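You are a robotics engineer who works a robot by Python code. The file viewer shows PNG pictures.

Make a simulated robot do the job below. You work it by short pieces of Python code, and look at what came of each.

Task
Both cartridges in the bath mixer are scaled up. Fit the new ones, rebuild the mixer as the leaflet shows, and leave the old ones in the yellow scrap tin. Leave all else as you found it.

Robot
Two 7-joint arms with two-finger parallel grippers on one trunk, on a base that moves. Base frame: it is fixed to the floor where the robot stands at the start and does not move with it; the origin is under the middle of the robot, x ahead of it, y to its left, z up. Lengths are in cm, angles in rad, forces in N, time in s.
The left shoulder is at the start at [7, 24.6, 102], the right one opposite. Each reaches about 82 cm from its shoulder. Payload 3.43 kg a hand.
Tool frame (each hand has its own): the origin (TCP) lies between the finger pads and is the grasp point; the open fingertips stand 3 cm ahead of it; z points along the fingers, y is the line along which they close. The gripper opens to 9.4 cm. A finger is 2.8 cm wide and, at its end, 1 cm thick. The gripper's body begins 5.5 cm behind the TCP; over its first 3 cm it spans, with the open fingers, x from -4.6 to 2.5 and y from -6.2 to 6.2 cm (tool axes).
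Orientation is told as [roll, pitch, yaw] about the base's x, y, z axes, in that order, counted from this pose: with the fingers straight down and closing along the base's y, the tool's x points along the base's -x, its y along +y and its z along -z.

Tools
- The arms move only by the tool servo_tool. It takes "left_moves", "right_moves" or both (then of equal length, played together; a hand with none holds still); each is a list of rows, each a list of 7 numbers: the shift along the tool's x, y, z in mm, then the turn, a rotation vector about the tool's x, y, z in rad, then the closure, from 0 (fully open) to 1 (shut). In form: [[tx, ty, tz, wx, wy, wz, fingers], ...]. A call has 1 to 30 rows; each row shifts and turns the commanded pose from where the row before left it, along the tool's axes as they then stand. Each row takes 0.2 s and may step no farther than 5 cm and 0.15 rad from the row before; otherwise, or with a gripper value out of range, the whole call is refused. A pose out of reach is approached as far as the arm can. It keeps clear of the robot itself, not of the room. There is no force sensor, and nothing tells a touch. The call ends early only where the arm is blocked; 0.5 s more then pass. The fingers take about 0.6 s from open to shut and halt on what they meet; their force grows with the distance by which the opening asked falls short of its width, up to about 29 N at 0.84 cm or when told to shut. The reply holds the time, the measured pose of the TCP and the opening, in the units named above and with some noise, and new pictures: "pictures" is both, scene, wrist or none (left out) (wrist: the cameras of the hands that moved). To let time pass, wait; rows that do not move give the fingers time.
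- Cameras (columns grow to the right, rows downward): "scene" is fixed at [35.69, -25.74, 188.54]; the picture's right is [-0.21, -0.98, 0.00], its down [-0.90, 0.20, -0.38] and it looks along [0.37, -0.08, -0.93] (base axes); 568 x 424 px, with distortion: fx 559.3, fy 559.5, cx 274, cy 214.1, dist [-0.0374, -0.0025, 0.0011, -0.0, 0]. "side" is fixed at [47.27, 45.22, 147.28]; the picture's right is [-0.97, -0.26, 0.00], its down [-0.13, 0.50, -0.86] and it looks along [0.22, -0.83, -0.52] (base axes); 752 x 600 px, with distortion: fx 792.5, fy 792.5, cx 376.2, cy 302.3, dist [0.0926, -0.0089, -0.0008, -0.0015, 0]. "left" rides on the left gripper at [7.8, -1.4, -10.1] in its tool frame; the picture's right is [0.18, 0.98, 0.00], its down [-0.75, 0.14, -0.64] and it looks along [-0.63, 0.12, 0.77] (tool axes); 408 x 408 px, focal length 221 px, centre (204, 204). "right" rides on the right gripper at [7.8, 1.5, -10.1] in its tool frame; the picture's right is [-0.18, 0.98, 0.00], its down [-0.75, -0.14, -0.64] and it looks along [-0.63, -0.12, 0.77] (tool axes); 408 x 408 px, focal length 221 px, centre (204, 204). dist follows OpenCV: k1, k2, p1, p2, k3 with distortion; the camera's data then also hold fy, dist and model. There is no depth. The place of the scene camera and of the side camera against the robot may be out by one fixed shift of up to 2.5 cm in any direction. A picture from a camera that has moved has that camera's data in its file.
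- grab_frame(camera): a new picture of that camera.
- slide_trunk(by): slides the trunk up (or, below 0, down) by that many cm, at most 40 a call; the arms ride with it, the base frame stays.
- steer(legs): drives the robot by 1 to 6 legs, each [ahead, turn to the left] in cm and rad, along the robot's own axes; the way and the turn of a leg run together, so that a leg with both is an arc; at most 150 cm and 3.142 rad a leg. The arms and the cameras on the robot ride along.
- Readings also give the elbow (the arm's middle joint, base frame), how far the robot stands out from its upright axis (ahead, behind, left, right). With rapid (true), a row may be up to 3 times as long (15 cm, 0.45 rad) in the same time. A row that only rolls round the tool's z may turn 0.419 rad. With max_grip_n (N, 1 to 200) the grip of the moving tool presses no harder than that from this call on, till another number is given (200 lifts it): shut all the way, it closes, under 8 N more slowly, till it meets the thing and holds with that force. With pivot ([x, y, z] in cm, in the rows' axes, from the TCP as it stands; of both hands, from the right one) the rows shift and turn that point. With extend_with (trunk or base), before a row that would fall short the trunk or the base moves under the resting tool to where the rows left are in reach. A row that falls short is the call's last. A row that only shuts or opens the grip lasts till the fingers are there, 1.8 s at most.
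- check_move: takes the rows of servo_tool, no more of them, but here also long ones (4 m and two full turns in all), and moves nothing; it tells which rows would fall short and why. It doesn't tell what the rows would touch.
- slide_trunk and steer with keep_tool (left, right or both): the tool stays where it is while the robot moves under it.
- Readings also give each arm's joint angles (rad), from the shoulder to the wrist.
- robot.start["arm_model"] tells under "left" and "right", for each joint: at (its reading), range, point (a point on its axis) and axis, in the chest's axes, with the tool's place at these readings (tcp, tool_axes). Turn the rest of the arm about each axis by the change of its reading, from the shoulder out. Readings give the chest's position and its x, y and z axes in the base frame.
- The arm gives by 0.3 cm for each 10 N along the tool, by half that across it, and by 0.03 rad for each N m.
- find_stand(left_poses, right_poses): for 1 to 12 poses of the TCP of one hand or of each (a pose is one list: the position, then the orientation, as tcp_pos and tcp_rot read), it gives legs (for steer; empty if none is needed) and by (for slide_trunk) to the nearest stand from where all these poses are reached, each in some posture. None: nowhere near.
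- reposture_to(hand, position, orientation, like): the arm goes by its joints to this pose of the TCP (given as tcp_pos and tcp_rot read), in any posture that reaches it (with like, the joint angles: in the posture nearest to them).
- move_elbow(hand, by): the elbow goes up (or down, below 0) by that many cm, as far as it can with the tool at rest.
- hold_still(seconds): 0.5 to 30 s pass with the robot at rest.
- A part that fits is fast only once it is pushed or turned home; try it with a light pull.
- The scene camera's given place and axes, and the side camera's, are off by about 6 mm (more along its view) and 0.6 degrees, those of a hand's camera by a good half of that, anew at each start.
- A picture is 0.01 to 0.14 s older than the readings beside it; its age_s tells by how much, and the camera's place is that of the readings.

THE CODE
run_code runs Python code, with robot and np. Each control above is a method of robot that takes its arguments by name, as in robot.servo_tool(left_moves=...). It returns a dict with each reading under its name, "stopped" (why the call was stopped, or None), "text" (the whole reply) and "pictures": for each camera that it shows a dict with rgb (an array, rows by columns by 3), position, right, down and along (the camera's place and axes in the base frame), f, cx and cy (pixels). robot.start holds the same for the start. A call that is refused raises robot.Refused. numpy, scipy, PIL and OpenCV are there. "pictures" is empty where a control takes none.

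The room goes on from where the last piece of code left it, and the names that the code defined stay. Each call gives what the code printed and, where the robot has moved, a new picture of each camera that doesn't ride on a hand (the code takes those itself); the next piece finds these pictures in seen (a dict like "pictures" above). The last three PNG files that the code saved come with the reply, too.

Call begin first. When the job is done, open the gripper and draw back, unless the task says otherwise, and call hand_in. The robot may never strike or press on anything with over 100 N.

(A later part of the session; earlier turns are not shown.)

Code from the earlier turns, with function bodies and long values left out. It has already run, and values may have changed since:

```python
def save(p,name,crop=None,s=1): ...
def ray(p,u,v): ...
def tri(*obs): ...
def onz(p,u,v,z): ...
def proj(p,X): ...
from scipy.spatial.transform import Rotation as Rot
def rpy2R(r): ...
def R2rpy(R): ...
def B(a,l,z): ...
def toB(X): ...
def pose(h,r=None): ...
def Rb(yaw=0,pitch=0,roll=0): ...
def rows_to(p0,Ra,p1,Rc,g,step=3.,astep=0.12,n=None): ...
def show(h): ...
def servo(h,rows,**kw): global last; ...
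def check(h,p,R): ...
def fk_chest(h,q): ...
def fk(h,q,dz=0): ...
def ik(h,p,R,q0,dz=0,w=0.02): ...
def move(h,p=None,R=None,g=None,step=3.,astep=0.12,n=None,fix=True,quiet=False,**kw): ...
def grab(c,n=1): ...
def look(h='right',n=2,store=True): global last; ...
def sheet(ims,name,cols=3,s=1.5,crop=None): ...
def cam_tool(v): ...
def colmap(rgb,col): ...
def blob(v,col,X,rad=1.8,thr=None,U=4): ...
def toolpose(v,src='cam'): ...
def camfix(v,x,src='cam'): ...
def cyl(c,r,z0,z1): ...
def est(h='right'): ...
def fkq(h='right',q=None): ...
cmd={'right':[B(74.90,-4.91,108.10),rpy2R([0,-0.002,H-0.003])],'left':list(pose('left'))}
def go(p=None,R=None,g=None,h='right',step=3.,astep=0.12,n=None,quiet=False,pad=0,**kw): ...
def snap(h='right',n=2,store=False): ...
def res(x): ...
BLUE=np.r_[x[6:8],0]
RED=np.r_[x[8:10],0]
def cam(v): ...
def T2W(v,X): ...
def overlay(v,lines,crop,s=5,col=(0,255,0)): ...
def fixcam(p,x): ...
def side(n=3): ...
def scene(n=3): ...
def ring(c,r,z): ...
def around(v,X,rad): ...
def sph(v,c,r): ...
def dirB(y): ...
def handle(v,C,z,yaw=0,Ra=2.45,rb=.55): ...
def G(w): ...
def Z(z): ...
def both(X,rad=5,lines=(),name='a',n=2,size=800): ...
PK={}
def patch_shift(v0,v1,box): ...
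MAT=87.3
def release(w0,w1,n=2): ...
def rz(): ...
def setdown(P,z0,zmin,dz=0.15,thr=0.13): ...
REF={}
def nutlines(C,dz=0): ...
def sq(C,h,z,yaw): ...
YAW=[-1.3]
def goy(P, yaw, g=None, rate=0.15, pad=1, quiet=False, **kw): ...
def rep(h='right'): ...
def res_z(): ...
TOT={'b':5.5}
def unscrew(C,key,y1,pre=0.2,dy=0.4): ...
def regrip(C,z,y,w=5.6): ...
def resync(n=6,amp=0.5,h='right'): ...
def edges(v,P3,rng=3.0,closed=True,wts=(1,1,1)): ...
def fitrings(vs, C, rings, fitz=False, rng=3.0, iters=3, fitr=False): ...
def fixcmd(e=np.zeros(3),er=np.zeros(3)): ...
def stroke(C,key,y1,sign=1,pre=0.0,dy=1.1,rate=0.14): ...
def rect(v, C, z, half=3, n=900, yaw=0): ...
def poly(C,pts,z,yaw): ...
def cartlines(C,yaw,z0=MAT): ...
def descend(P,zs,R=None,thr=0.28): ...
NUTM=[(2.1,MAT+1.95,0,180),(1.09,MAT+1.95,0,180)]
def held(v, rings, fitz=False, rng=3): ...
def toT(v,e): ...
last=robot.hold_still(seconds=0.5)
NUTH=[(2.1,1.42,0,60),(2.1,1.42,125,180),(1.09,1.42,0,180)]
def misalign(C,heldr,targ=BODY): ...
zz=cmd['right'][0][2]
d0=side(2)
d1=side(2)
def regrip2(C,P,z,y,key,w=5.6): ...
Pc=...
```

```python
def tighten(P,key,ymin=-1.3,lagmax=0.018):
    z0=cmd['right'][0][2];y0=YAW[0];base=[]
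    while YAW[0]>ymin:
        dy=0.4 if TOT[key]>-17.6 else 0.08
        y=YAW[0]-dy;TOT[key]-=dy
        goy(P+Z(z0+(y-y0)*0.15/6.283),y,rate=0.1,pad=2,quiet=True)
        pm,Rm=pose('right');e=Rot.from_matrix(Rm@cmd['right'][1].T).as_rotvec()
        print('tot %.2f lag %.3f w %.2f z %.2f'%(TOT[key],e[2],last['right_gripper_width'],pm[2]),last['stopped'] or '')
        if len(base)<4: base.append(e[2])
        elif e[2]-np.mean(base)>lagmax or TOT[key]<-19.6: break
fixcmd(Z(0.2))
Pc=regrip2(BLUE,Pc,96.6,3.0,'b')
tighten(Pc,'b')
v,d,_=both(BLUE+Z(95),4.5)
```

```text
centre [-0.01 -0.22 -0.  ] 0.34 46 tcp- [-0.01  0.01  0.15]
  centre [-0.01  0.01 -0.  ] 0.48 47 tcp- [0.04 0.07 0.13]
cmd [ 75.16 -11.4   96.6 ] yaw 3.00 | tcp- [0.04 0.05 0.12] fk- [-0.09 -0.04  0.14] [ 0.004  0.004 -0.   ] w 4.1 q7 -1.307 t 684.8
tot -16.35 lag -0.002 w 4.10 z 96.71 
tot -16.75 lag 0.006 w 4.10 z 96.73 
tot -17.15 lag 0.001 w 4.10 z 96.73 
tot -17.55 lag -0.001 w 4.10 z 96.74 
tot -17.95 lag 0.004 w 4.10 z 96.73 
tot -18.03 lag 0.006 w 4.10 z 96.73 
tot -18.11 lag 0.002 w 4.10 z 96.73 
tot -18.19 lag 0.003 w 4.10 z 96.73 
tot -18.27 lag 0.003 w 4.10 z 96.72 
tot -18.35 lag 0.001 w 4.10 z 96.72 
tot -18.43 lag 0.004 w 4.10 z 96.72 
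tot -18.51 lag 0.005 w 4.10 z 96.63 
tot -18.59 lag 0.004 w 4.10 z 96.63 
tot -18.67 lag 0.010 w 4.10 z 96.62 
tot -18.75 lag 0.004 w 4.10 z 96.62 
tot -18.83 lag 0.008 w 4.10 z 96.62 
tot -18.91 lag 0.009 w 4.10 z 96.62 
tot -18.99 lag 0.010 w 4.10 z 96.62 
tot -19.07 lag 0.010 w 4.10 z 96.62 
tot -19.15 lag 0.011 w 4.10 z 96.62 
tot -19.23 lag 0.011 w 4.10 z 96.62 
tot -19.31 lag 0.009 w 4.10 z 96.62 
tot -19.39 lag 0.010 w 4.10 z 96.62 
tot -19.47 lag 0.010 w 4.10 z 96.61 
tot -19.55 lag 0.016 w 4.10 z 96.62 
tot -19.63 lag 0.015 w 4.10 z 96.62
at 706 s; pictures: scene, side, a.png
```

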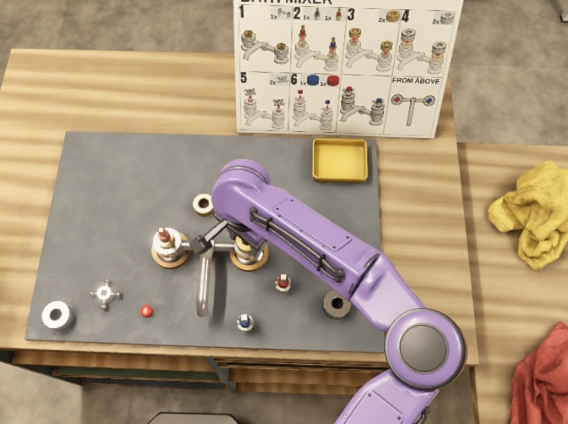

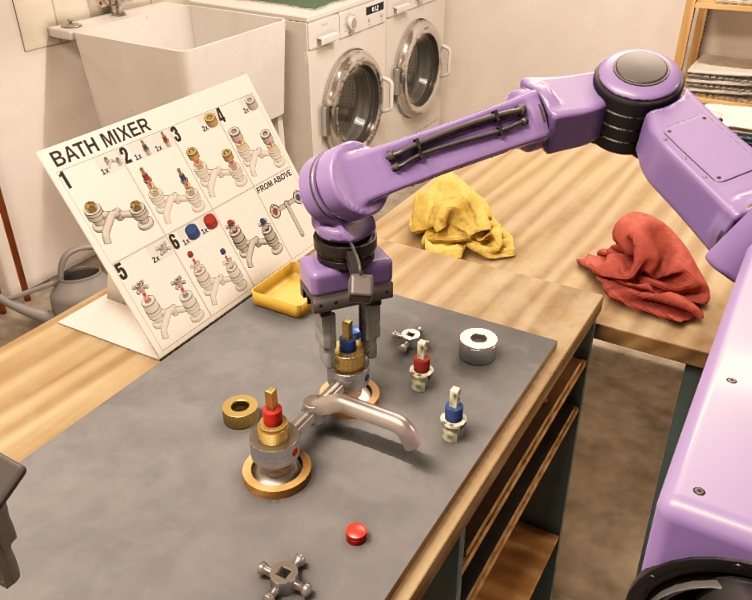

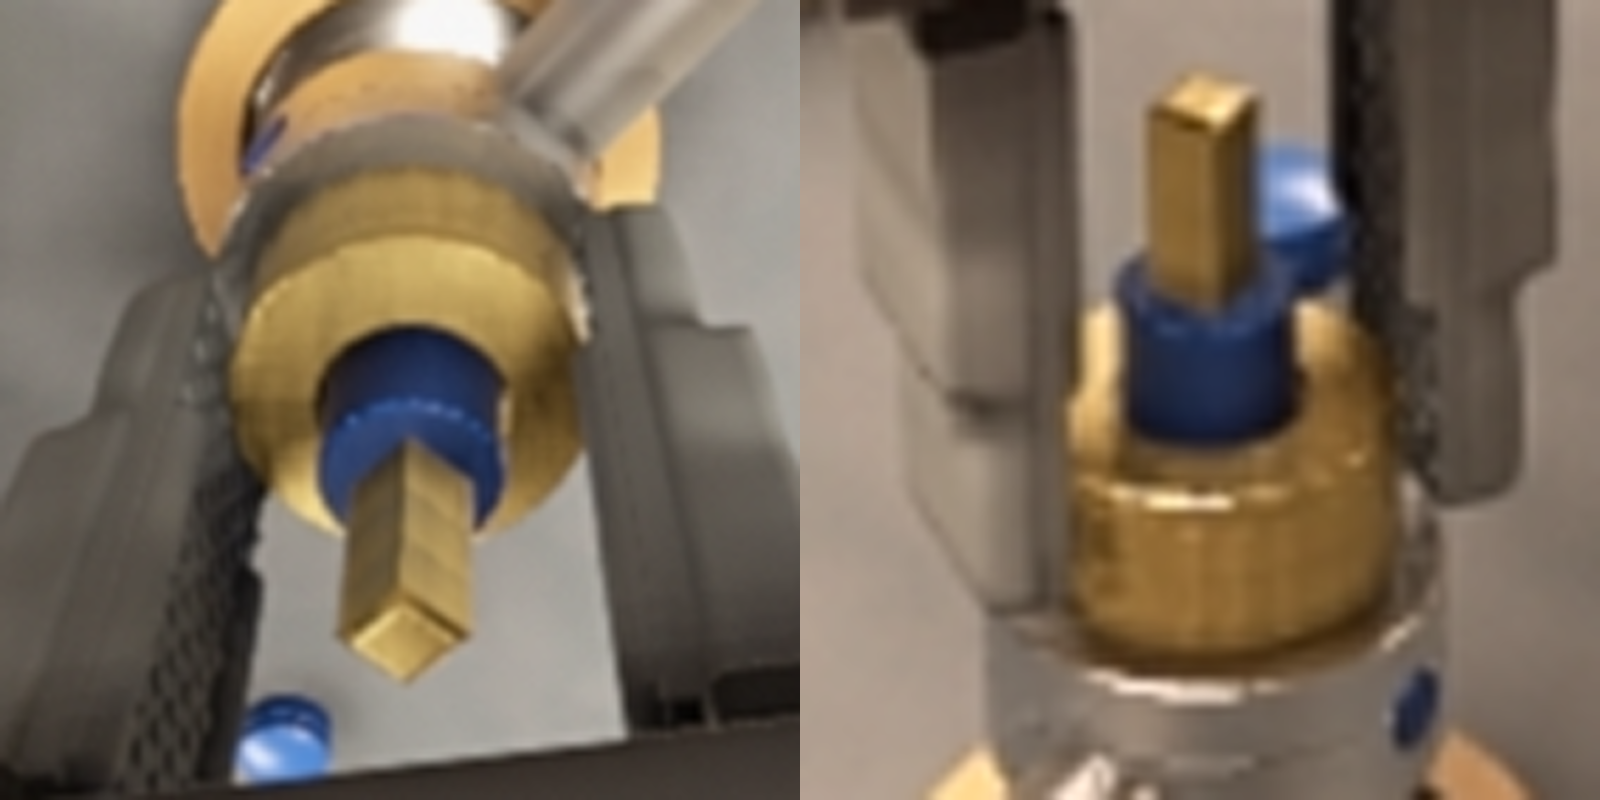

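```python
def nudge(P,key,n=4,dy=0.04,lim=0.022):
    for i in range(n):
        TOT[key]-=dy;goy(cmd['right'][0],YAW[0]-dy,pad=2,quiet=True)
        pm,Rm=pose('right');e=Rot.from_matrix(Rm@cmd['right'][1].T).as_rotvec()
        print('tot %.2f lag %.3f w %.2f z %.2f q7 %.3f'%(TOT[key],e[2],last['right_gripper_width'],pm[2],last['right_joint angles'][6]))
        if e[2]>lim: break
nudge(Pc,'b',5)
```

```text
tot -19.67 lag 0.015 w 4.15 z 96.62 q7 2.080
tot -19.71 lag 0.011 w 4.15 z 96.69 q7 2.119
tot -19.75 lag 0.011 w 4.15 z 96.69 q7 2.161
tot -19.79 lag 0.016 w 4.15 z 96.72 q7 2.192
tot -19.83 lag 0.009 w 4.13 z 96.74 q7 2.231
at 711 s; pictures: scene, side
```

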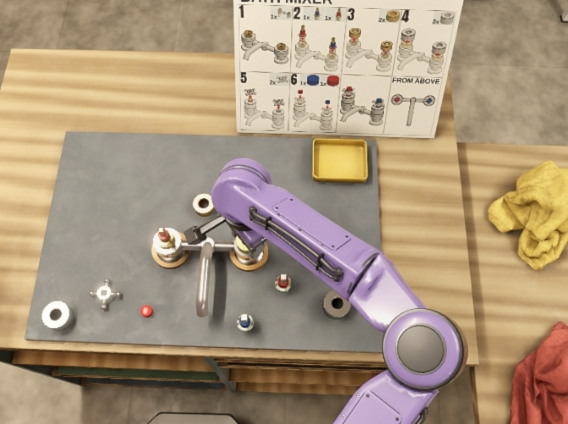

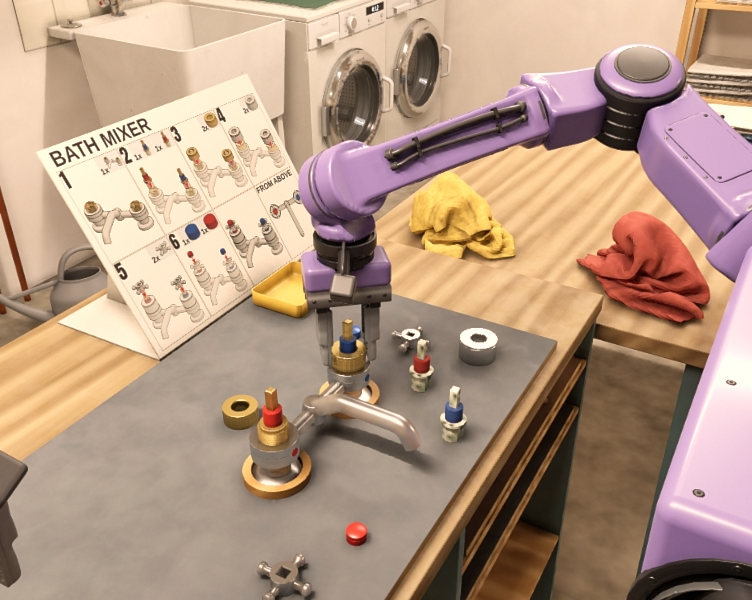

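```python
goy(cmd['right'][0],YAW[0]+0.012,pad=1,quiet=True)
go(g=G(5.8),pad=2,quiet=True)
go(cmd['right'][0]*[1,1,0]+Z(105),step=1.5,quiet=True)
Pn=PK['rnut'].copy()
go(Pn+Z(105),Rb(1.57),quiet=True);YAW[0]=1.57
go(Pn+Z(95),step=2,pad=4)
d=side(4);d0=REF['side_nuts'];X=BLUE+Z(95)
im=np.hstack([overlay(d0,[],around(d0,X,4.5),10),overlay(d,[],around(d,X,4.5),10)])
v=cam(snap());x,m,n=fitrings([v],Pn,NUTM,rng=5);print(toB(x[:3]),m,n)
Pn2=Pn+x[:3]
save(im,'a');save(overlay(v,[ring(Pn2,r,z) for r,z,_,_ in NUTM],around(v,Pn+Z(89),6),5),'b')
```

```text
cmd [84.5 -2.  95. ] yaw 1.57 | tcp- [-0.07  0.11  0.16] fk- [-0.14 -0.02  0.21] [0.002 0.006 0.003] w 5.85 q7 -0.106 t 721.5
[ 0.1  -0.23 -0.  ] 0.32902974550280306 96
at 722 s; pictures: scene, side, a.png, b.png
```

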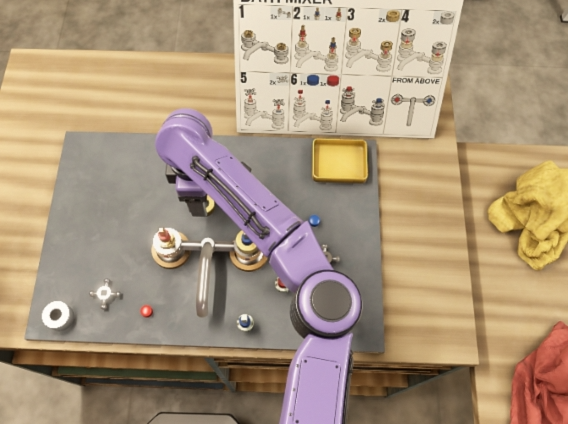

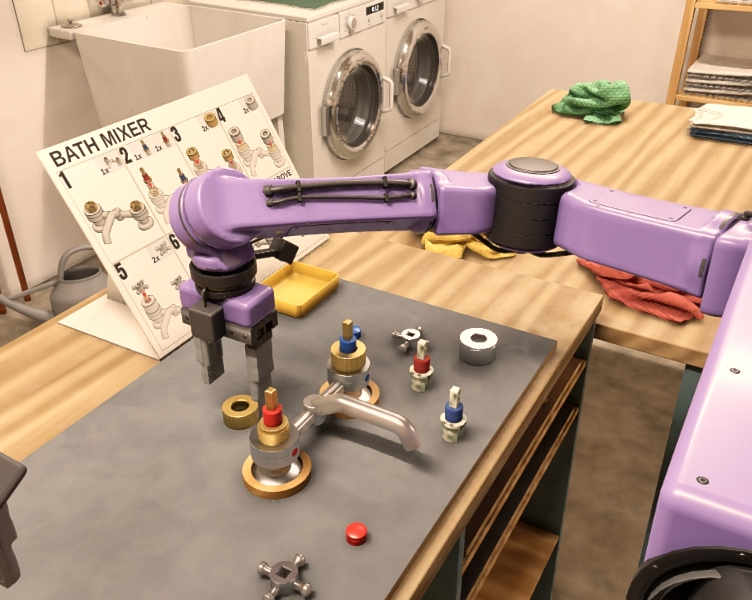

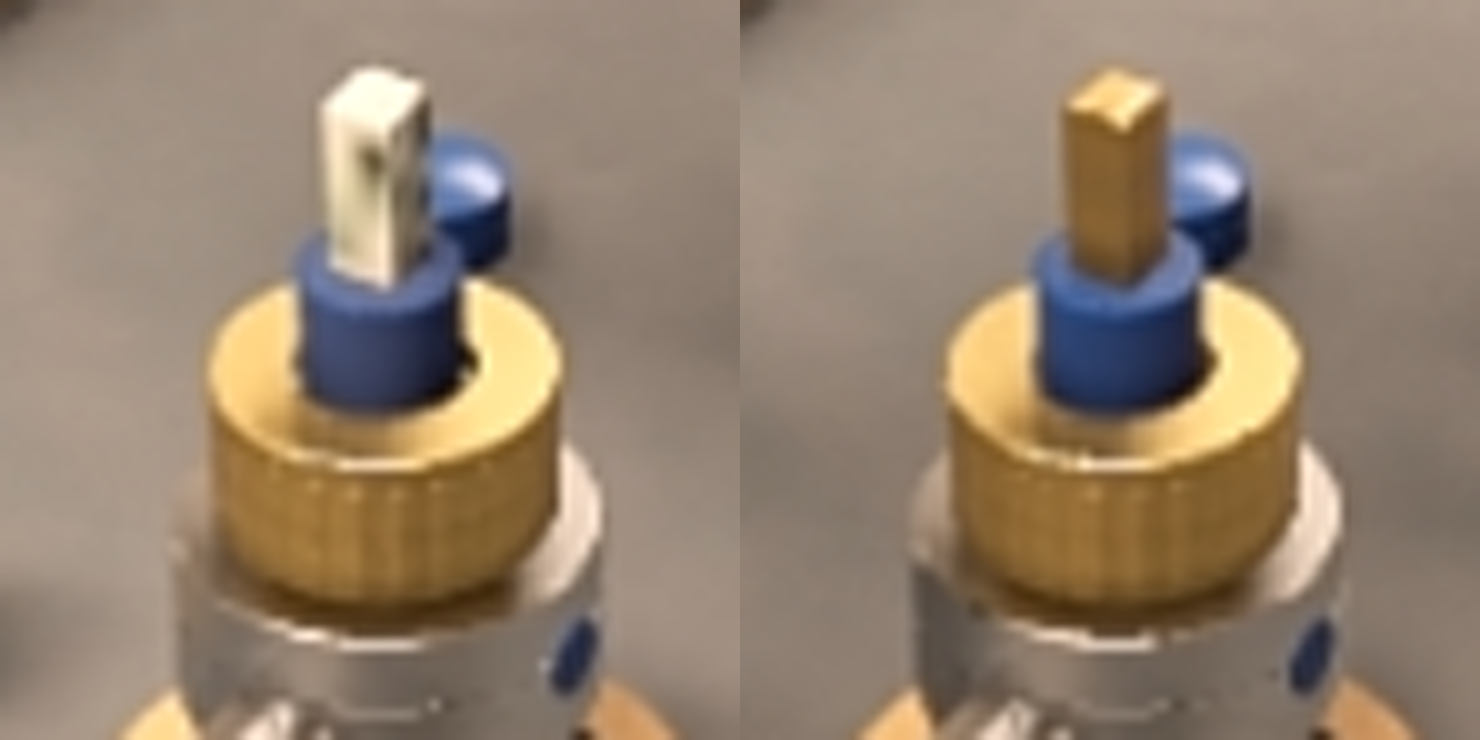

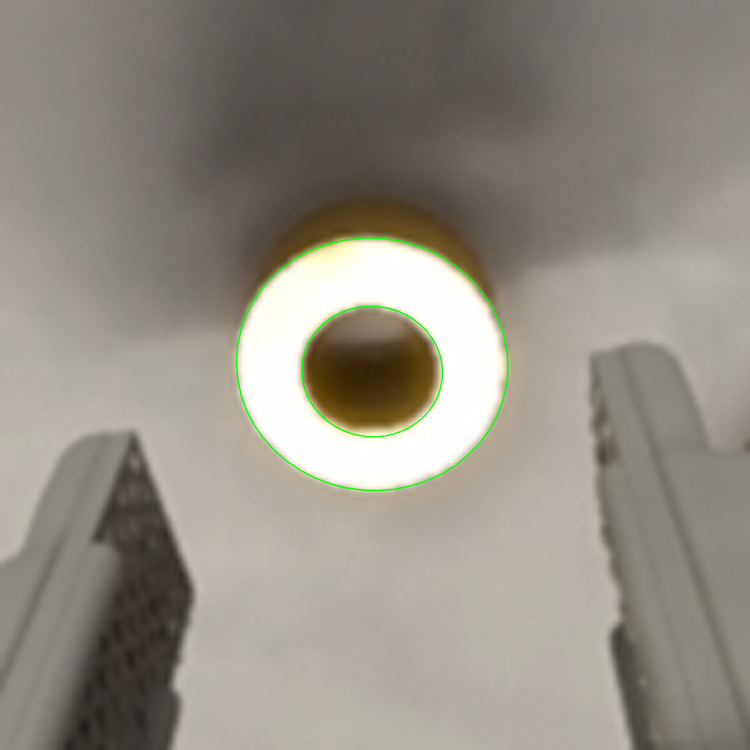

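```python
fixcmd(B(-0.08,0.06,0.16),B(0.002,0.003,0))
Pn2=Pn+B(0.02,-0.08,0)
go(Pn2+Z(90.72),Rb(1.57),step=1,pad=4)
for i in range(2):
    v=cam(snap());x,m,n=fitrings([v],Pn2,NUTM);e=(Pn2+x[:3]-cmd['right'][0])*[1,1,0];print(toB(e),m,n)
    if np.linalg.norm(e)<0.05: break
    go(cmd['right'][0]+0.8*e,pad=3)
go(g=1,pad=2,max_grip_n=12);go(g=1,pad=1,max_grip_n=200)
go(cmd['right'][0]+Z(1),step=.5,quiet=True);go(Pn2+Z(105),step=2,pad=1)
go(RED+Z(105),quiet=True);goy(RED+Z(105),3.65,rate=0.3,pad=2)
go(RED+Z(102.6),step=1,pad=4)
e=misalign(RED,NUTH)
assert np.linalg.norm(e)<0.4
go(cmd['right'][0]+0.6*e,pad=2,quiet=True)
descend(cmd['right'][0],[101.5,100.5,99.5,99.0,98.6])
for i in range(4):
    e=misalign(RED,NUTH)
    if np.linalg.norm(e)<0.05: break
    go(cmd['right'][0]+0.7*e,pad=4,quiet=True)
z=cmd['right'][0][2]
v,d,_=both(RED+Z(96),4.5,lines=[ring(RED,2.1,z-1.42),ring(RED,2.57,93)]);rep()
```

```text
cmd [84.52 -2.08 90.72] yaw 1.57 | tcp- [-0.06  0.09 -0.1 ] fk- [-0.16 -0.01  0.02] [0.001 0.001 0.004] w 5.85 q7 -0.159 t 723.4
[ 0.07  0.01 -0.  ] 0.29780200397087586 98
cmd [84.57 -2.07 90.72] yaw 1.57 | tcp- [ 0.01 -0.07  0.1 ] fk- [-0.07 -0.06  0.1 ] [0.001 0.001 0.004] w 5.85 q7 -0.162 t 724.3
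[-0.08 -0.03 -0.  ] 0.3164951053415881 93
cmd [84.51 -2.1  90.72] yaw 1.57 | tcp- [-0.04 -0.09  0.04] fk- [-0.1  -0.07 -0.05] [0.001 0.001 0.004] w 5.85 q7 -0.161 t 725.2
cmd [84.51 -2.1  90.72] yaw 1.57 | tcp- [-0.05 -0.12  0.09] fk- [-0.09 -0.09  0.04] [0.001 0.001 0.004] w 4.17 q7 -0.161 t 727.0
cmd [84.51 -2.1  90.72] yaw 1.57 | tcp- [-0.05 -0.12  0.09] fk- [-0.09 -0.06  0.04] [0.001 0.001 0.004] w 4.14 q7 -0.161 t 727.5
cmd [ 84.52  -2.08 105.  ] yaw 1.57 | tcp- [ 0.03 -0.1   0.18] fk- [-0.04 -0.2   0.05] [0.001 0.001 0.004] w 4.14 q7 -0.017 t 730.3
cmd [ 75.11   3.58 105.  ] yaw -2.63 | tcp- [-0.08 -0.14  0.01] fk- [-0.06 -0.15 -0.04] [0.003 0.002 0.004] w 4.14 q7 -1.564 t 733.8
cmd [ 75.11   3.58 102.6 ] yaw -2.63 | tcp- [-0.04 -0.1   0.01] fk- [-0.04 -0.16 -0.01] [0.003 0.002 0.003] w 4.14 q7 -1.588 t 735.2
  target-held B [0.03 0.23 0.  ] tool [ 0.14 -0.19  0.  ] held [0.04 0.08 0.  ] 0.43 71 0.27 21 tcp- [-0.04 -0.1   0.01]
101.50:-0.02(0.05,-0.14) 100.50:0.06(0.07,-0.12) 99.50:-0.10(0.08,0.03) 99.00:0.01(-0.03,-0.03) 98.60:0.13(-0.05,-0.13)
  target-held B [0.15 0.06 0.  ] tool [0.16 0.02 0.  ] held [0.   0.05 0.  ] 0.41 74 0.13 23 tcp- [-0.05 -0.13  0.16]
  target-held B [0.02 0.06 0.  ] tool [ 0.05 -0.05  0.  ] held [0.01 0.05 0.  ] 0.45 75 0.28 23 tcp- [-0.   -0.05  0.05]
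  target-held B [-0.03  0.04  0.  ] tool [-0.01 -0.05  0.  ] held [0.02 0.07 0.  ] 0.43 75 0.24 23 tcp- [ 0.01 -0.08  0.  ]
cmd [75.24  3.8  98.6 ] yaw -2.63 | tcp- [ 0.01 -0.08  0.  ] fk- [-0.04 -0.18  0.06] [0.003 0.002 0.003] w 4.14 q7 -1.644 t 741.6
at 742 s; pictures: scene, side, a.png
```

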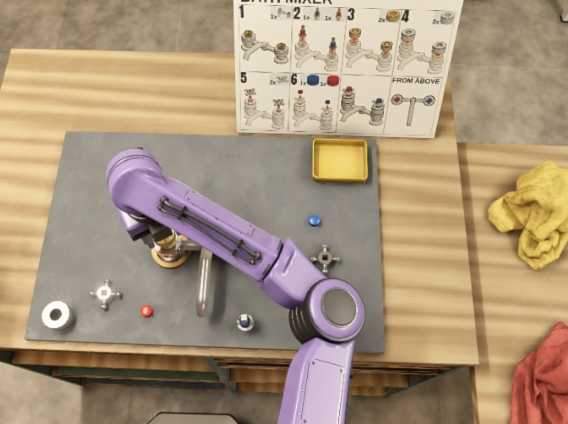

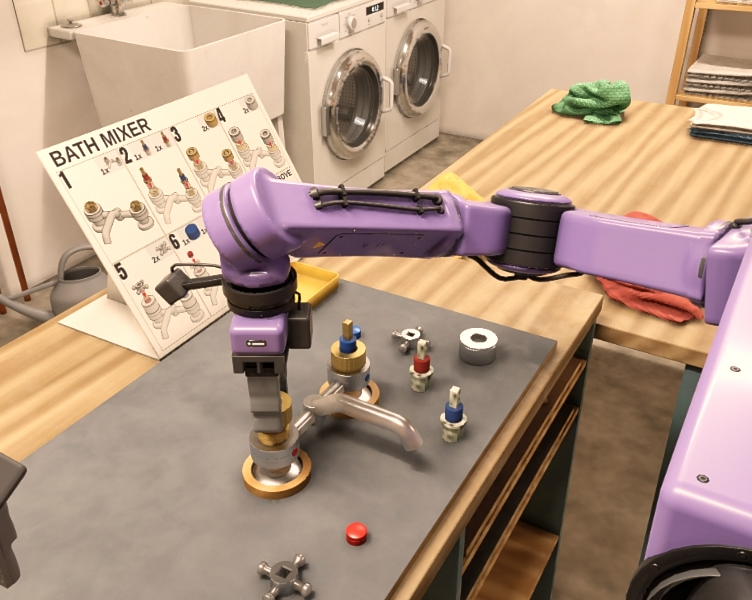

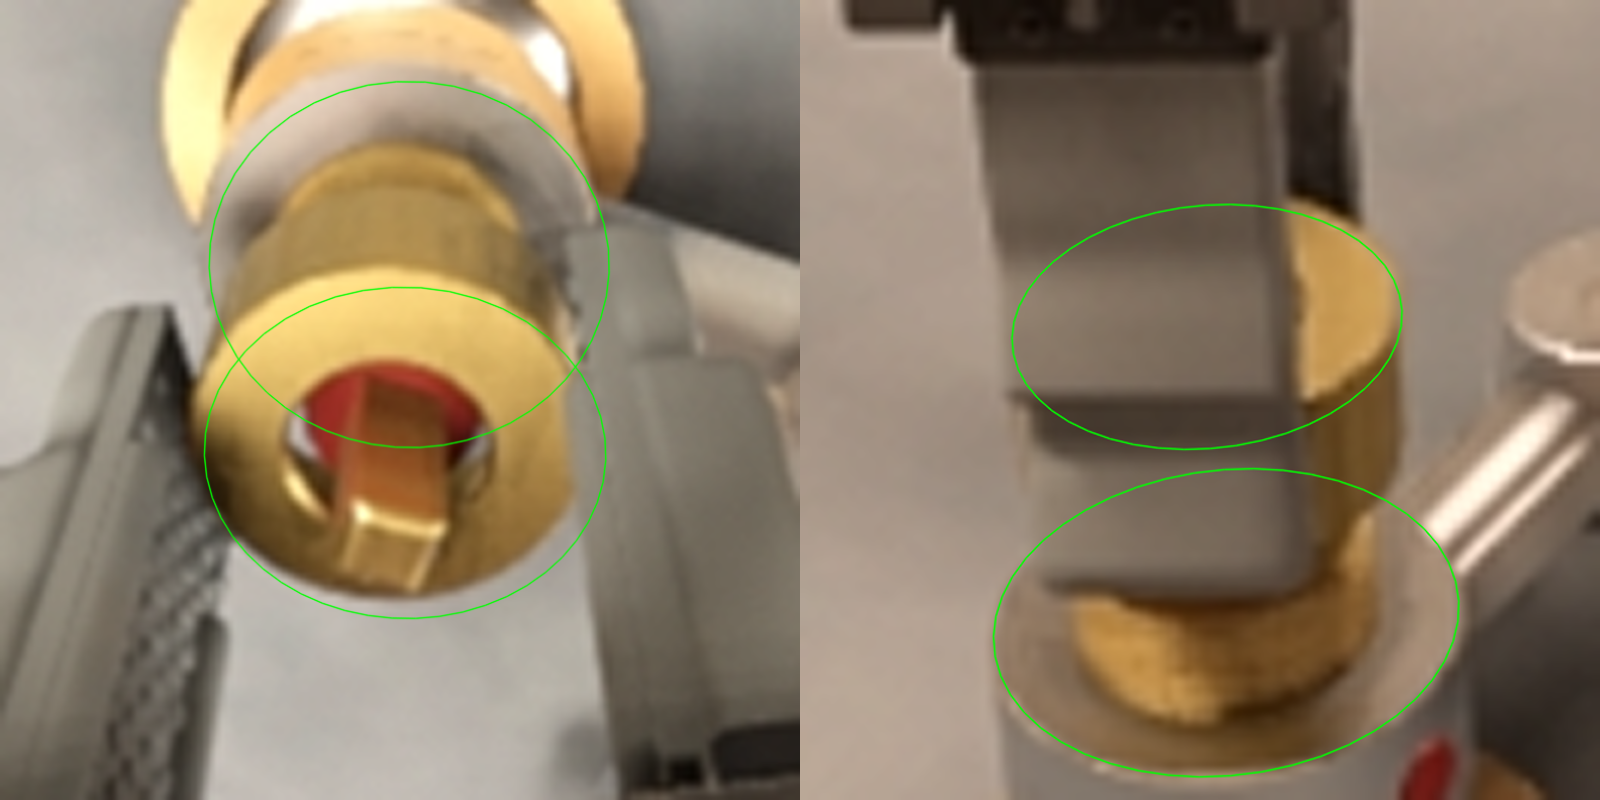

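```python
for z in(98.25,97.9,97.6,97.3,97.05,96.85):
    ok=descend(cmd['right'][0],[z],thr=0.2)
    e=misalign(RED,NUTH)+cmd['right'][1][:,1]*0.05
    if not ok: break
    if np.linalg.norm(e)>0.09: go(cmd['right'][0]+0.6*e,pad=3,quiet=True)
zm=cmd['right'][0][2]+rz();print('rest at',zm)
assert zm<97.2
Pc=cmd['right'][0]*[1,1,0]
go(Pc+Z(zm-0.25),pad=2)
TOT['r']=0
stroke(Pc,'r',-1.3,dy=0.83,rate=0.11)
zz=cmd['right'][0][2];d0=side(2)
go(Pc+Z(zz+0.55),pad=3);d1=side(2);print('shift',patch_shift(d0,d1,(235,325,310,390)))
go(Pc+Z(zz+0.2),pad=1)
v,d,_=both(RED+Z(95),4.5)
```

```text
98.25:0.04(-0.06,-0.11)
  target-held B [-0.05 -0.04  0.  ] tool [-0.06  0.02  0.  ] held [-0.    0.02  0.  ] 0.4 73 0.14 24 tcp- [-0.06 -0.11  0.07]
97.90:0.09(0.12,-0.08)
  target-held B [-0.02 -0.02  0.  ] tool [-0.03  0.01  0.  ] held [0.   0.02 0.  ] 0.26 71 0.19 21 tcp- [ 0.12 -0.08  0.1 ]
97.60:0.04(-0.02,-0.11)
  target-held B [ 0.01 -0.04  0.  ] tool [-0.01  0.04  0.  ] held [-0.01  0.    0.  ] 0.19 69 0.15 23 tcp- [-0.02 -0.11 -0.01]
97.30:-0.01(0.02,-0.13)
  target-held B [ 0.05 -0.01  0.  ] tool [0.03 0.03 0.  ] held [-0. -0.  0.] 0.21 66 0.2 23 tcp- [ 0.02 -0.13 -0.04]
97.05:0.13(-0.13,-0.09)
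  target-held B [ 0.08 -0.04  0.  ] tool [0.05 0.07 0.  ] held [-0.01  0.    0.  ] 0.2 63 0.29 21 tcp- [-0.13 -0.09  0.14]
96.85:0.23(-0.18,-0.20) BLOCKED
  target-held B [0.09 0.02 0.  ] tool [0.09 0.03 0.  ] held [-0.   -0.01  0.  ] 0.19 62 0.19 22 tcp- [-0.18 -0.2   0.23]
rest at 97.08462874631805
cmd [75.29  3.7  96.83] yaw -2.63 | tcp- [-0.15 -0.03  0.15] fk- [-0.16 -0.12  0.27] [-0.     0.002  0.002] w 4.14 q7 -1.655 t 748.5
tot -0.83 yaw 2.82 z 96.96 [-0.15 -0.08  0.15] [0.003 0.001 0.003] 4.14 -0.922
tot -1.66 yaw 1.99 z 96.91 [-0.13 -0.1   0.12] [ 0.001 -0.001 -0.001] 4.14 -0.176
tot -2.49 yaw 1.16 z 96.89 [-0.17 -0.1   0.11] [ 0.001 -0.003  0.004] 4.14 0.555
tot -3.32 yaw 0.33 z 96.88 [-0.18 -0.06  0.12] [-0.     0.002  0.007] 4.14 1.295
tot -4.15 yaw -0.50 z 96.80 [-0.13  0.01  0.06] [-0.     0.004  0.008] 4.14 2.012
tot -4.95 yaw -1.30 z 96.78 [-0.1   0.03  0.06] [0.003 0.003 0.006] 4.14 2.688
cmd [75.29  3.7  97.27] yaw -1.30 | tcp- [-0.09 -0.1  -0.18] fk- [-0.16 -0.15 -0.2 ] [0.005 0.005 0.005] w 4.14 q7 2.684 t 761.7
shift [ 0.04 -1.37]
cmd [75.29  3.7  96.92] yaw -1.30 | tcp- [-0.13  0.02 -0.14] fk- [-0.19 -0.18  0.  ] [-0.     0.001  0.005] w 4.14 q7 2.686 t 762.3
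at 762 s; pictures: scene, side, a.png
```

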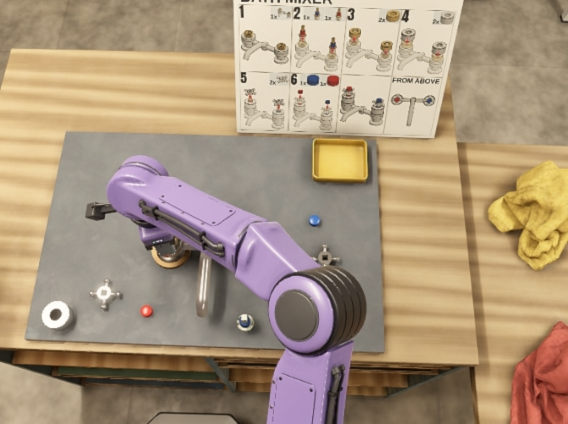

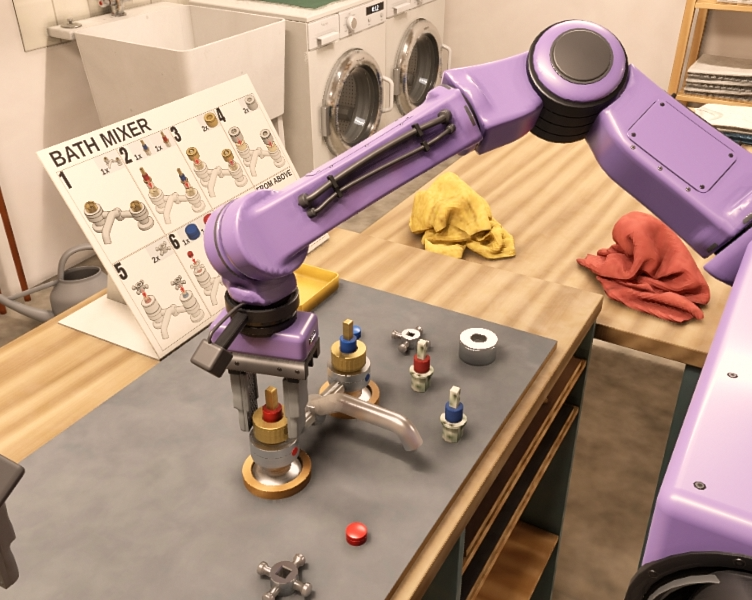

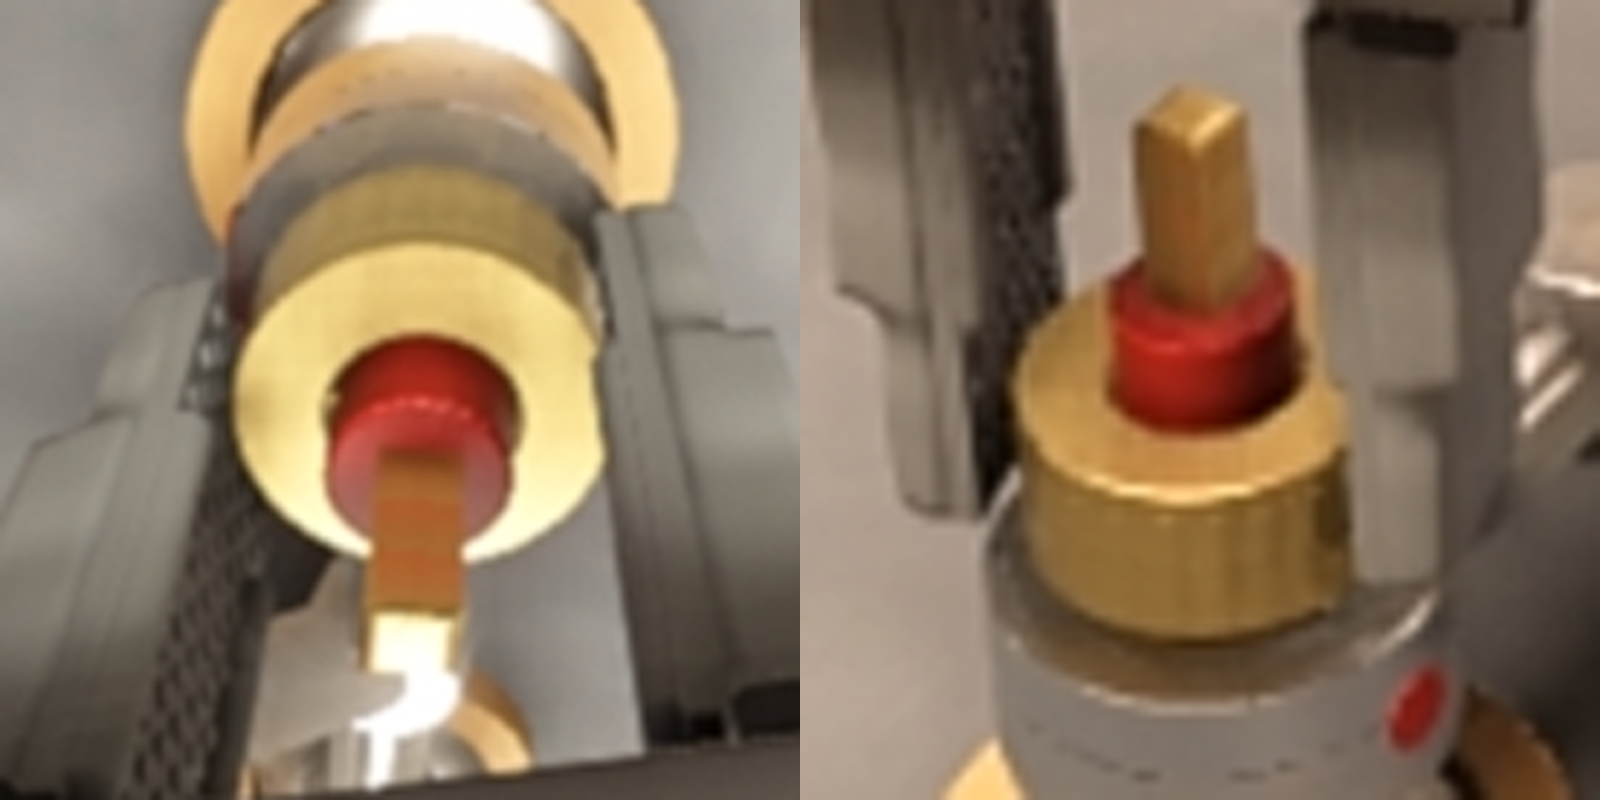

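```python
d2=side(2)
for nm,box in dict(body=(250,448,302,472),spindle=(262,384,281,404),nut=(258,424,284,444),spout=(380,410,425,452)).items():
    print(nm,patch_shift(d0,d1,box),patch_shift(d0,d2,box))
X=RED+Z(93)
save(np.hstack([overlay(q,[],around(q,X,6),5) for q in(d0,d1,d2)]),'a')
```

```text
body [ 0.04 -0.79] [ 0.08 -0.55]
spindle [ 0.25 -1.63] [ 0.57 -0.97]
nut [ 0.5  -1.29] [ 0.66 -0.85]
spout [ 0.26 -0.77] [ 0.22 -0.29]
at 762 s; pictures: a.png
```

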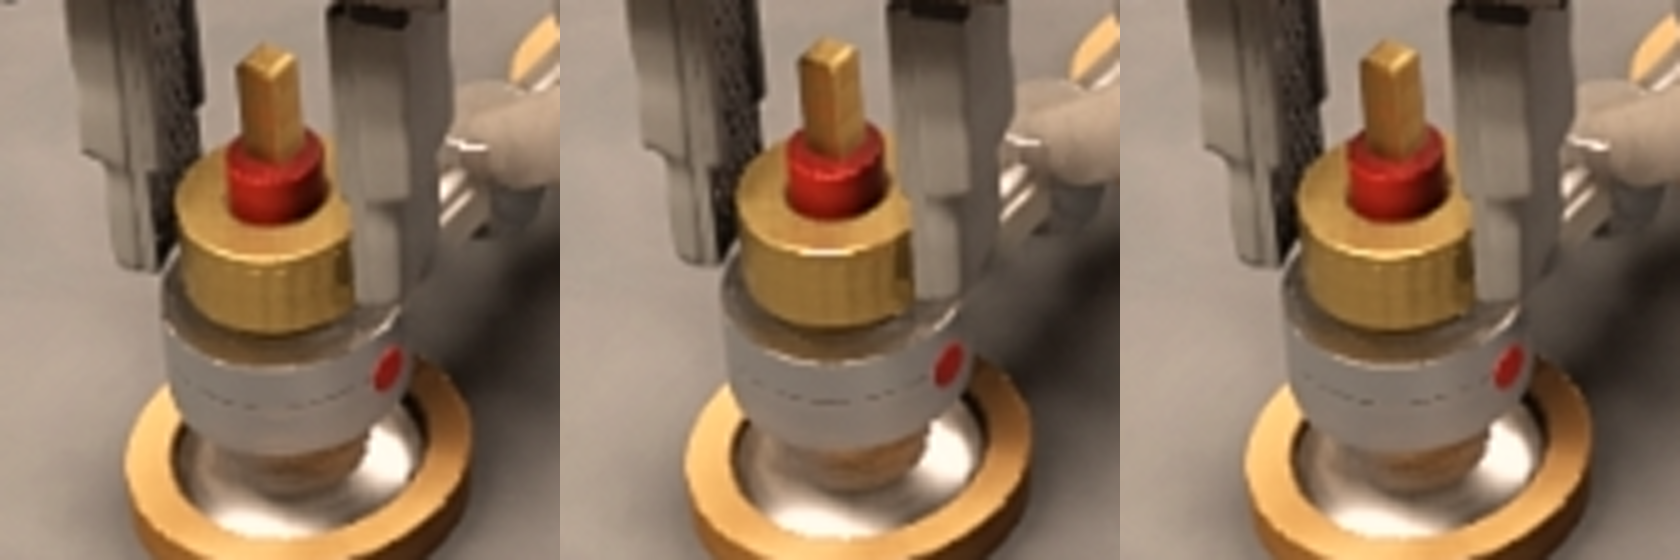

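```python
go(Pc+Z(96.7),pad=2)
for k in(1,2):
    Pc=regrip2(RED,Pc,96.8-0.1*k,4.2,'r');stroke(Pc,'r',-1.3)
Pc=regrip2(RED,Pc,96.6,3.0,'r')
tighten(Pc,'r')
v,d,_=both(RED+Z(95),4.5)
```

```text
cmd [75.29  3.7  96.7 ] yaw -1.30 | tcp- [-0.11  0.03  0.05] fk- [-0.14 -0.11  0.27] [0.001 0.003 0.005] w 4.14 q7 2.684 t 762.9
  centre [ 0.01  0.08 -0.  ] 0.47 55 tcp- [-0.13 -0.03  0.19]
  centre [ 0.02  0.1  -0.  ] 0.43 49 tcp- [-0.14 -0.09  0.2 ]
cmd [75.31  3.84 96.7 ] yaw -2.08 | tcp- [-0.05 -0.05  0.19] fk- [-0.14 -0.11  0.02] [-0.002  0.005  0.004] w 4.05 q7 -2.166 t 771.2
tot -6.05 yaw 3.10 z 96.74 [ 0.04 -0.24  0.07] [ 0.005 -0.     0.007] 4.05 -1.223
tot -7.15 yaw 2.00 z 96.84 [-0.21 -0.28  0.19] [ 0.002 -0.005  0.002] 4.05 -0.23
tot -8.25 yaw 0.90 z 96.86 [-0.26 -0.28  0.24] [-0.006  0.001  0.004] 4.05 0.757
tot -9.35 yaw -0.20 z 96.72 [-0.12 -0.2   0.13] [-0.002  0.005  0.005] 4.05 1.726
tot -10.45 yaw -1.30 z 96.65 [-0.13 -0.13  0.08] [0.001 0.005 0.006] 4.05 2.665
  centre [ 0.   -0.04 -0.  ] 0.51 53 tcp- [ 0.04 -0.08  0.23]
cmd [75.31  3.84 96.6 ] yaw -2.08 | tcp- [ 0.05 -0.07  0.27] fk- [-0.1  -0.05  0.09] [0.001 0.002 0.005] w 4.15 q7 -2.199 t 788.0
tot -11.55 yaw 3.10 z 96.80 [ 0.13 -0.13  0.23] [0.003 0.001 0.011] 4.15 -1.23
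tot -12.65 yaw 2.00 z 96.78 [ 0.08 -0.37  0.23] [ 0.002 -0.002  0.007] 4.15 -0.241
tot -13.75 yaw 0.90 z 96.83 [-0.21 -0.33  0.31] [-0.002  0.001  0.009] 4.15 0.754
tot -14.85 yaw -0.20 z 96.78 [-0.3  -0.18  0.29] [0.002 0.007 0.004] 4.15 1.733
tot -15.95 yaw -1.30 z 96.71 [-0.25  0.01  0.24] [0.002 0.001 0.008] 4.15 2.658
  centre [ 0.08 -0.24 -0.  ] 0.42 37 tcp- [-0.21 -0.06  0.39]
  centre [-0.23 -0.15 -0.  ] 0.36 27 tcp- [-0.09 -0.03  0.46]
cmd [75.18  3.53 96.6 ] yaw 3.00 | tcp- [-0.14 -0.    0.39] fk- [-0.11  0.    0.43] [0.004 0.005 0.004] w 4.14 q7 -1.129 t 805.6
tot -16.35 lag 0.010 w 4.14 z 96.98 
tot -16.75 lag 0.005 w 4.14 z 96.97 
tot -17.15 lag 0.012 w 4.13 z 96.96 
tot -17.55 lag 0.010 w 4.13 z 96.95 
tot -17.95 lag 0.006 w 4.13 z 96.95 
tot -18.03 lag 0.009 w 4.13 z 96.94 
tot -18.11 lag 0.006 w 4.13 z 96.94 
tot -18.19 lag 0.009 w 4.13 z 96.94 
tot -18.27 lag 0.013 w 4.13 z 96.94 
tot -18.35 lag 0.007 w 4.13 z 96.94 
tot -18.43 lag 0.009 w 4.13 z 97.05 
tot -18.51 lag 0.007 w 4.13 z 97.05 
tot -18.59 lag 0.010 w 4.13 z 97.05 
tot -18.67 lag 0.010 w 4.13 z 97.05 
tot -18.75 lag 0.012 w 4.13 z 97.05 
tot -18.83 lag 0.010 w 4.13 z 97.05 
tot -18.91 lag 0.013 w 4.13 z 97.05 
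tot -18.99 lag 0.014 w 4.13 z 97.05 
tot -19.07 lag 0.013 w 4.13 z 97.04 
tot -19.15 lag 0.011 w 4.13 z 97.04 
tot -19.23 lag 0.017 w 4.13 z 97.04 
tot -19.31 lag 0.016 w 4.13 z 97.04 
tot -19.39 lag 0.017 w 4.13 z 97.04 
tot -19.47 lag 0.017 w 4.13 z 97.04 
tot -19.55 lag 0.021 w 4.13 z 97.04 
tot -19.63 lag 0.021 w 4.13 z 97.04
at 828 s; pictures: scene, side, a.png
```

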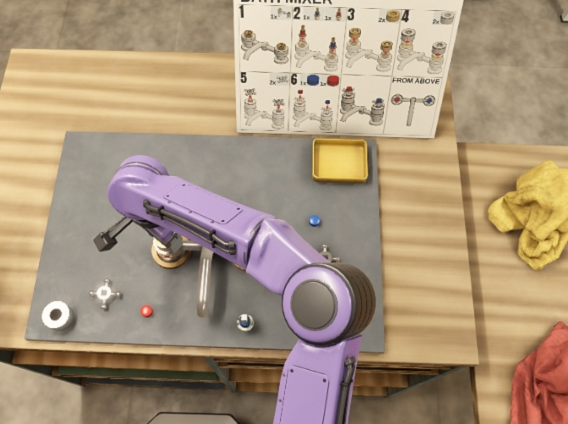

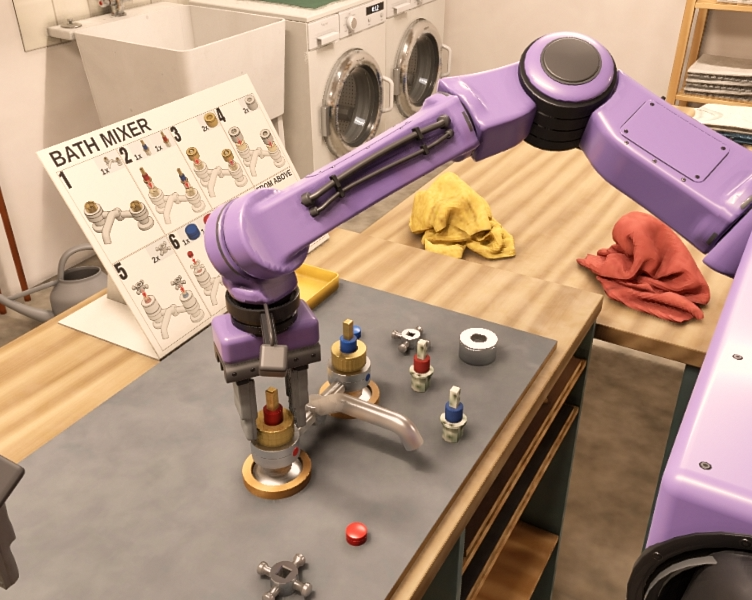

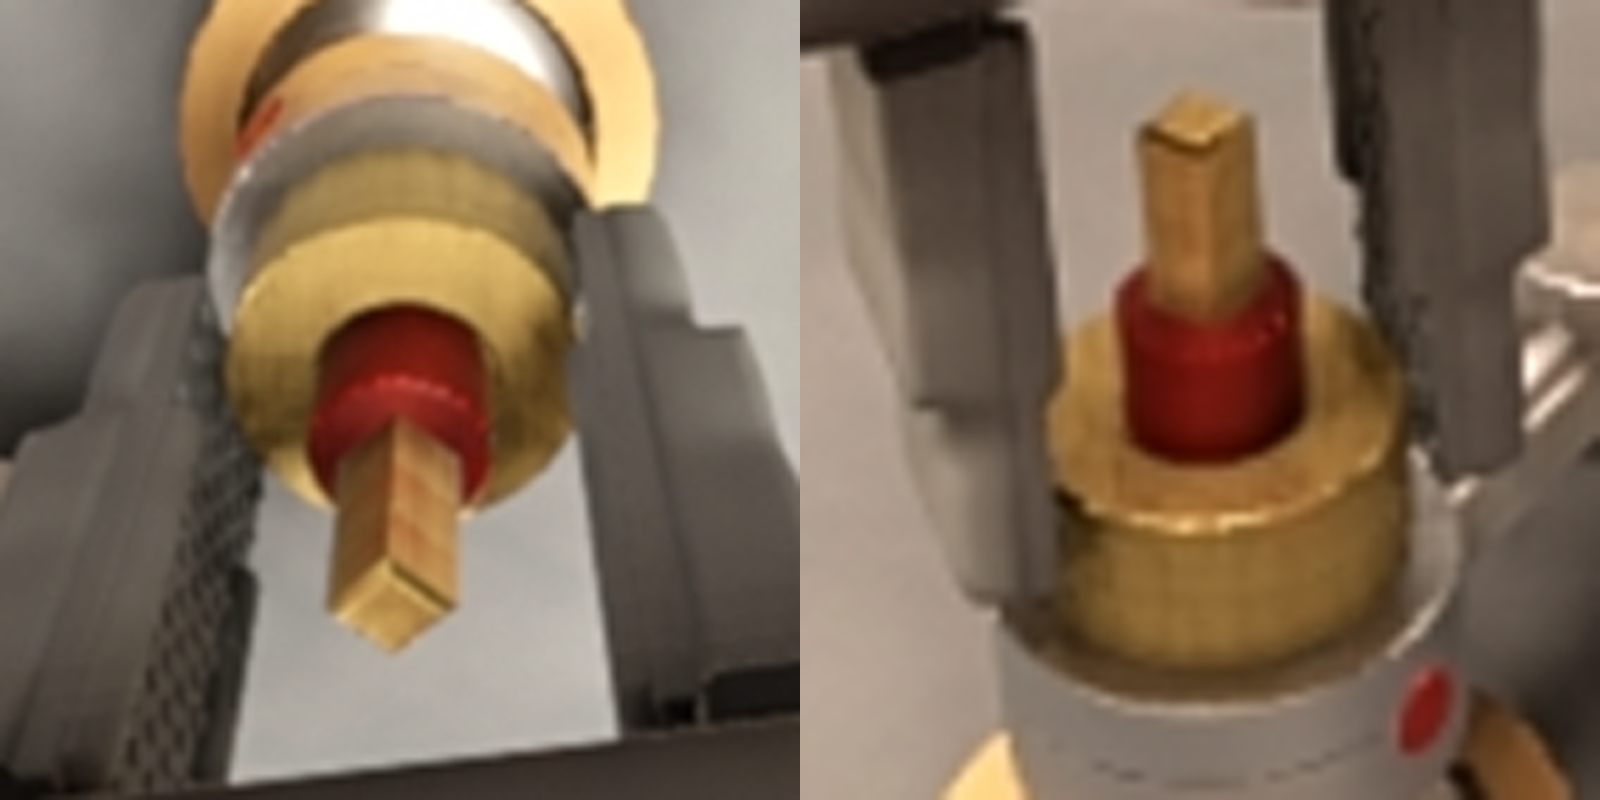

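```python
nudge(Pc,'r',4,lim=0.028)
goy(cmd['right'][0],YAW[0]+0.012,pad=1,quiet=True)
go(g=G(6.6),pad=2,quiet=True)
go(cmd['right'][0]*[1,1,0]+Z(105),step=1.5,quiet=True)
go(B(70,-10,105),Rb(0),quiet=True);YAW[0]=0
e,er=resync(8);fixcmd(e,er*[.5,.5,1])
Ps=PK['bshroud'].copy()
go(Ps+Z(105),Rb(0),quiet=True);go(Ps+Z(96),step=2,pad=4)
d=side(4);d0=REF['side_nuts'];X=RED+Z(94)
im=np.hstack([overlay(d0,[],around(d0,X,5.5),8),overlay(d,[],around(d,X,5.5),8)])
SHM=[(2.4,MAT+2.65,90,180),(1.13,MAT+2.7,0,180),(2.43,MAT,0,45)]
v=cam(snap());x,m,n=fitrings([v],Ps,SHM,rng=4,fitr=True);print(toB(x[:3]),x[3:],m,n)
Ps2=Ps+x[:3]
save(im,'a');save(overlay(v,[ring(Ps2,r,z) for r,z,_,_ in SHM],around(v,Ps+Z(89),6),5),'b')
```

```text
tot -19.67 lag 0.023 w 4.13 z 97.04 q7 2.183
tot -19.71 lag 0.017 w 4.13 z 97.04 q7 2.218
tot -19.75 lag 0.020 w 4.13 z 97.04 q7 2.248
tot -19.79 lag 0.021 w 4.13 z 97.03 q7 2.279
resync [-0.06 -0.17  0.44] sd [0.07 0.06 0.1 ] [ 0.0059 -0.0002  0.0069]
cmd [ 65. -28.  96.] yaw 0.00 | tcp- [0.05 0.07 0.02] fk- [0.05 0.01 0.02] [-0.002 -0.001 -0.001] w 6.61 q7 1.297 t 845.2
[-0.08  0.04 -0.  ] [ 0.12441282 -0.10697441  0.01524805] 0.10709734613371961 88
at 845 s; pictures: scene, side, a.png, b.png
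```

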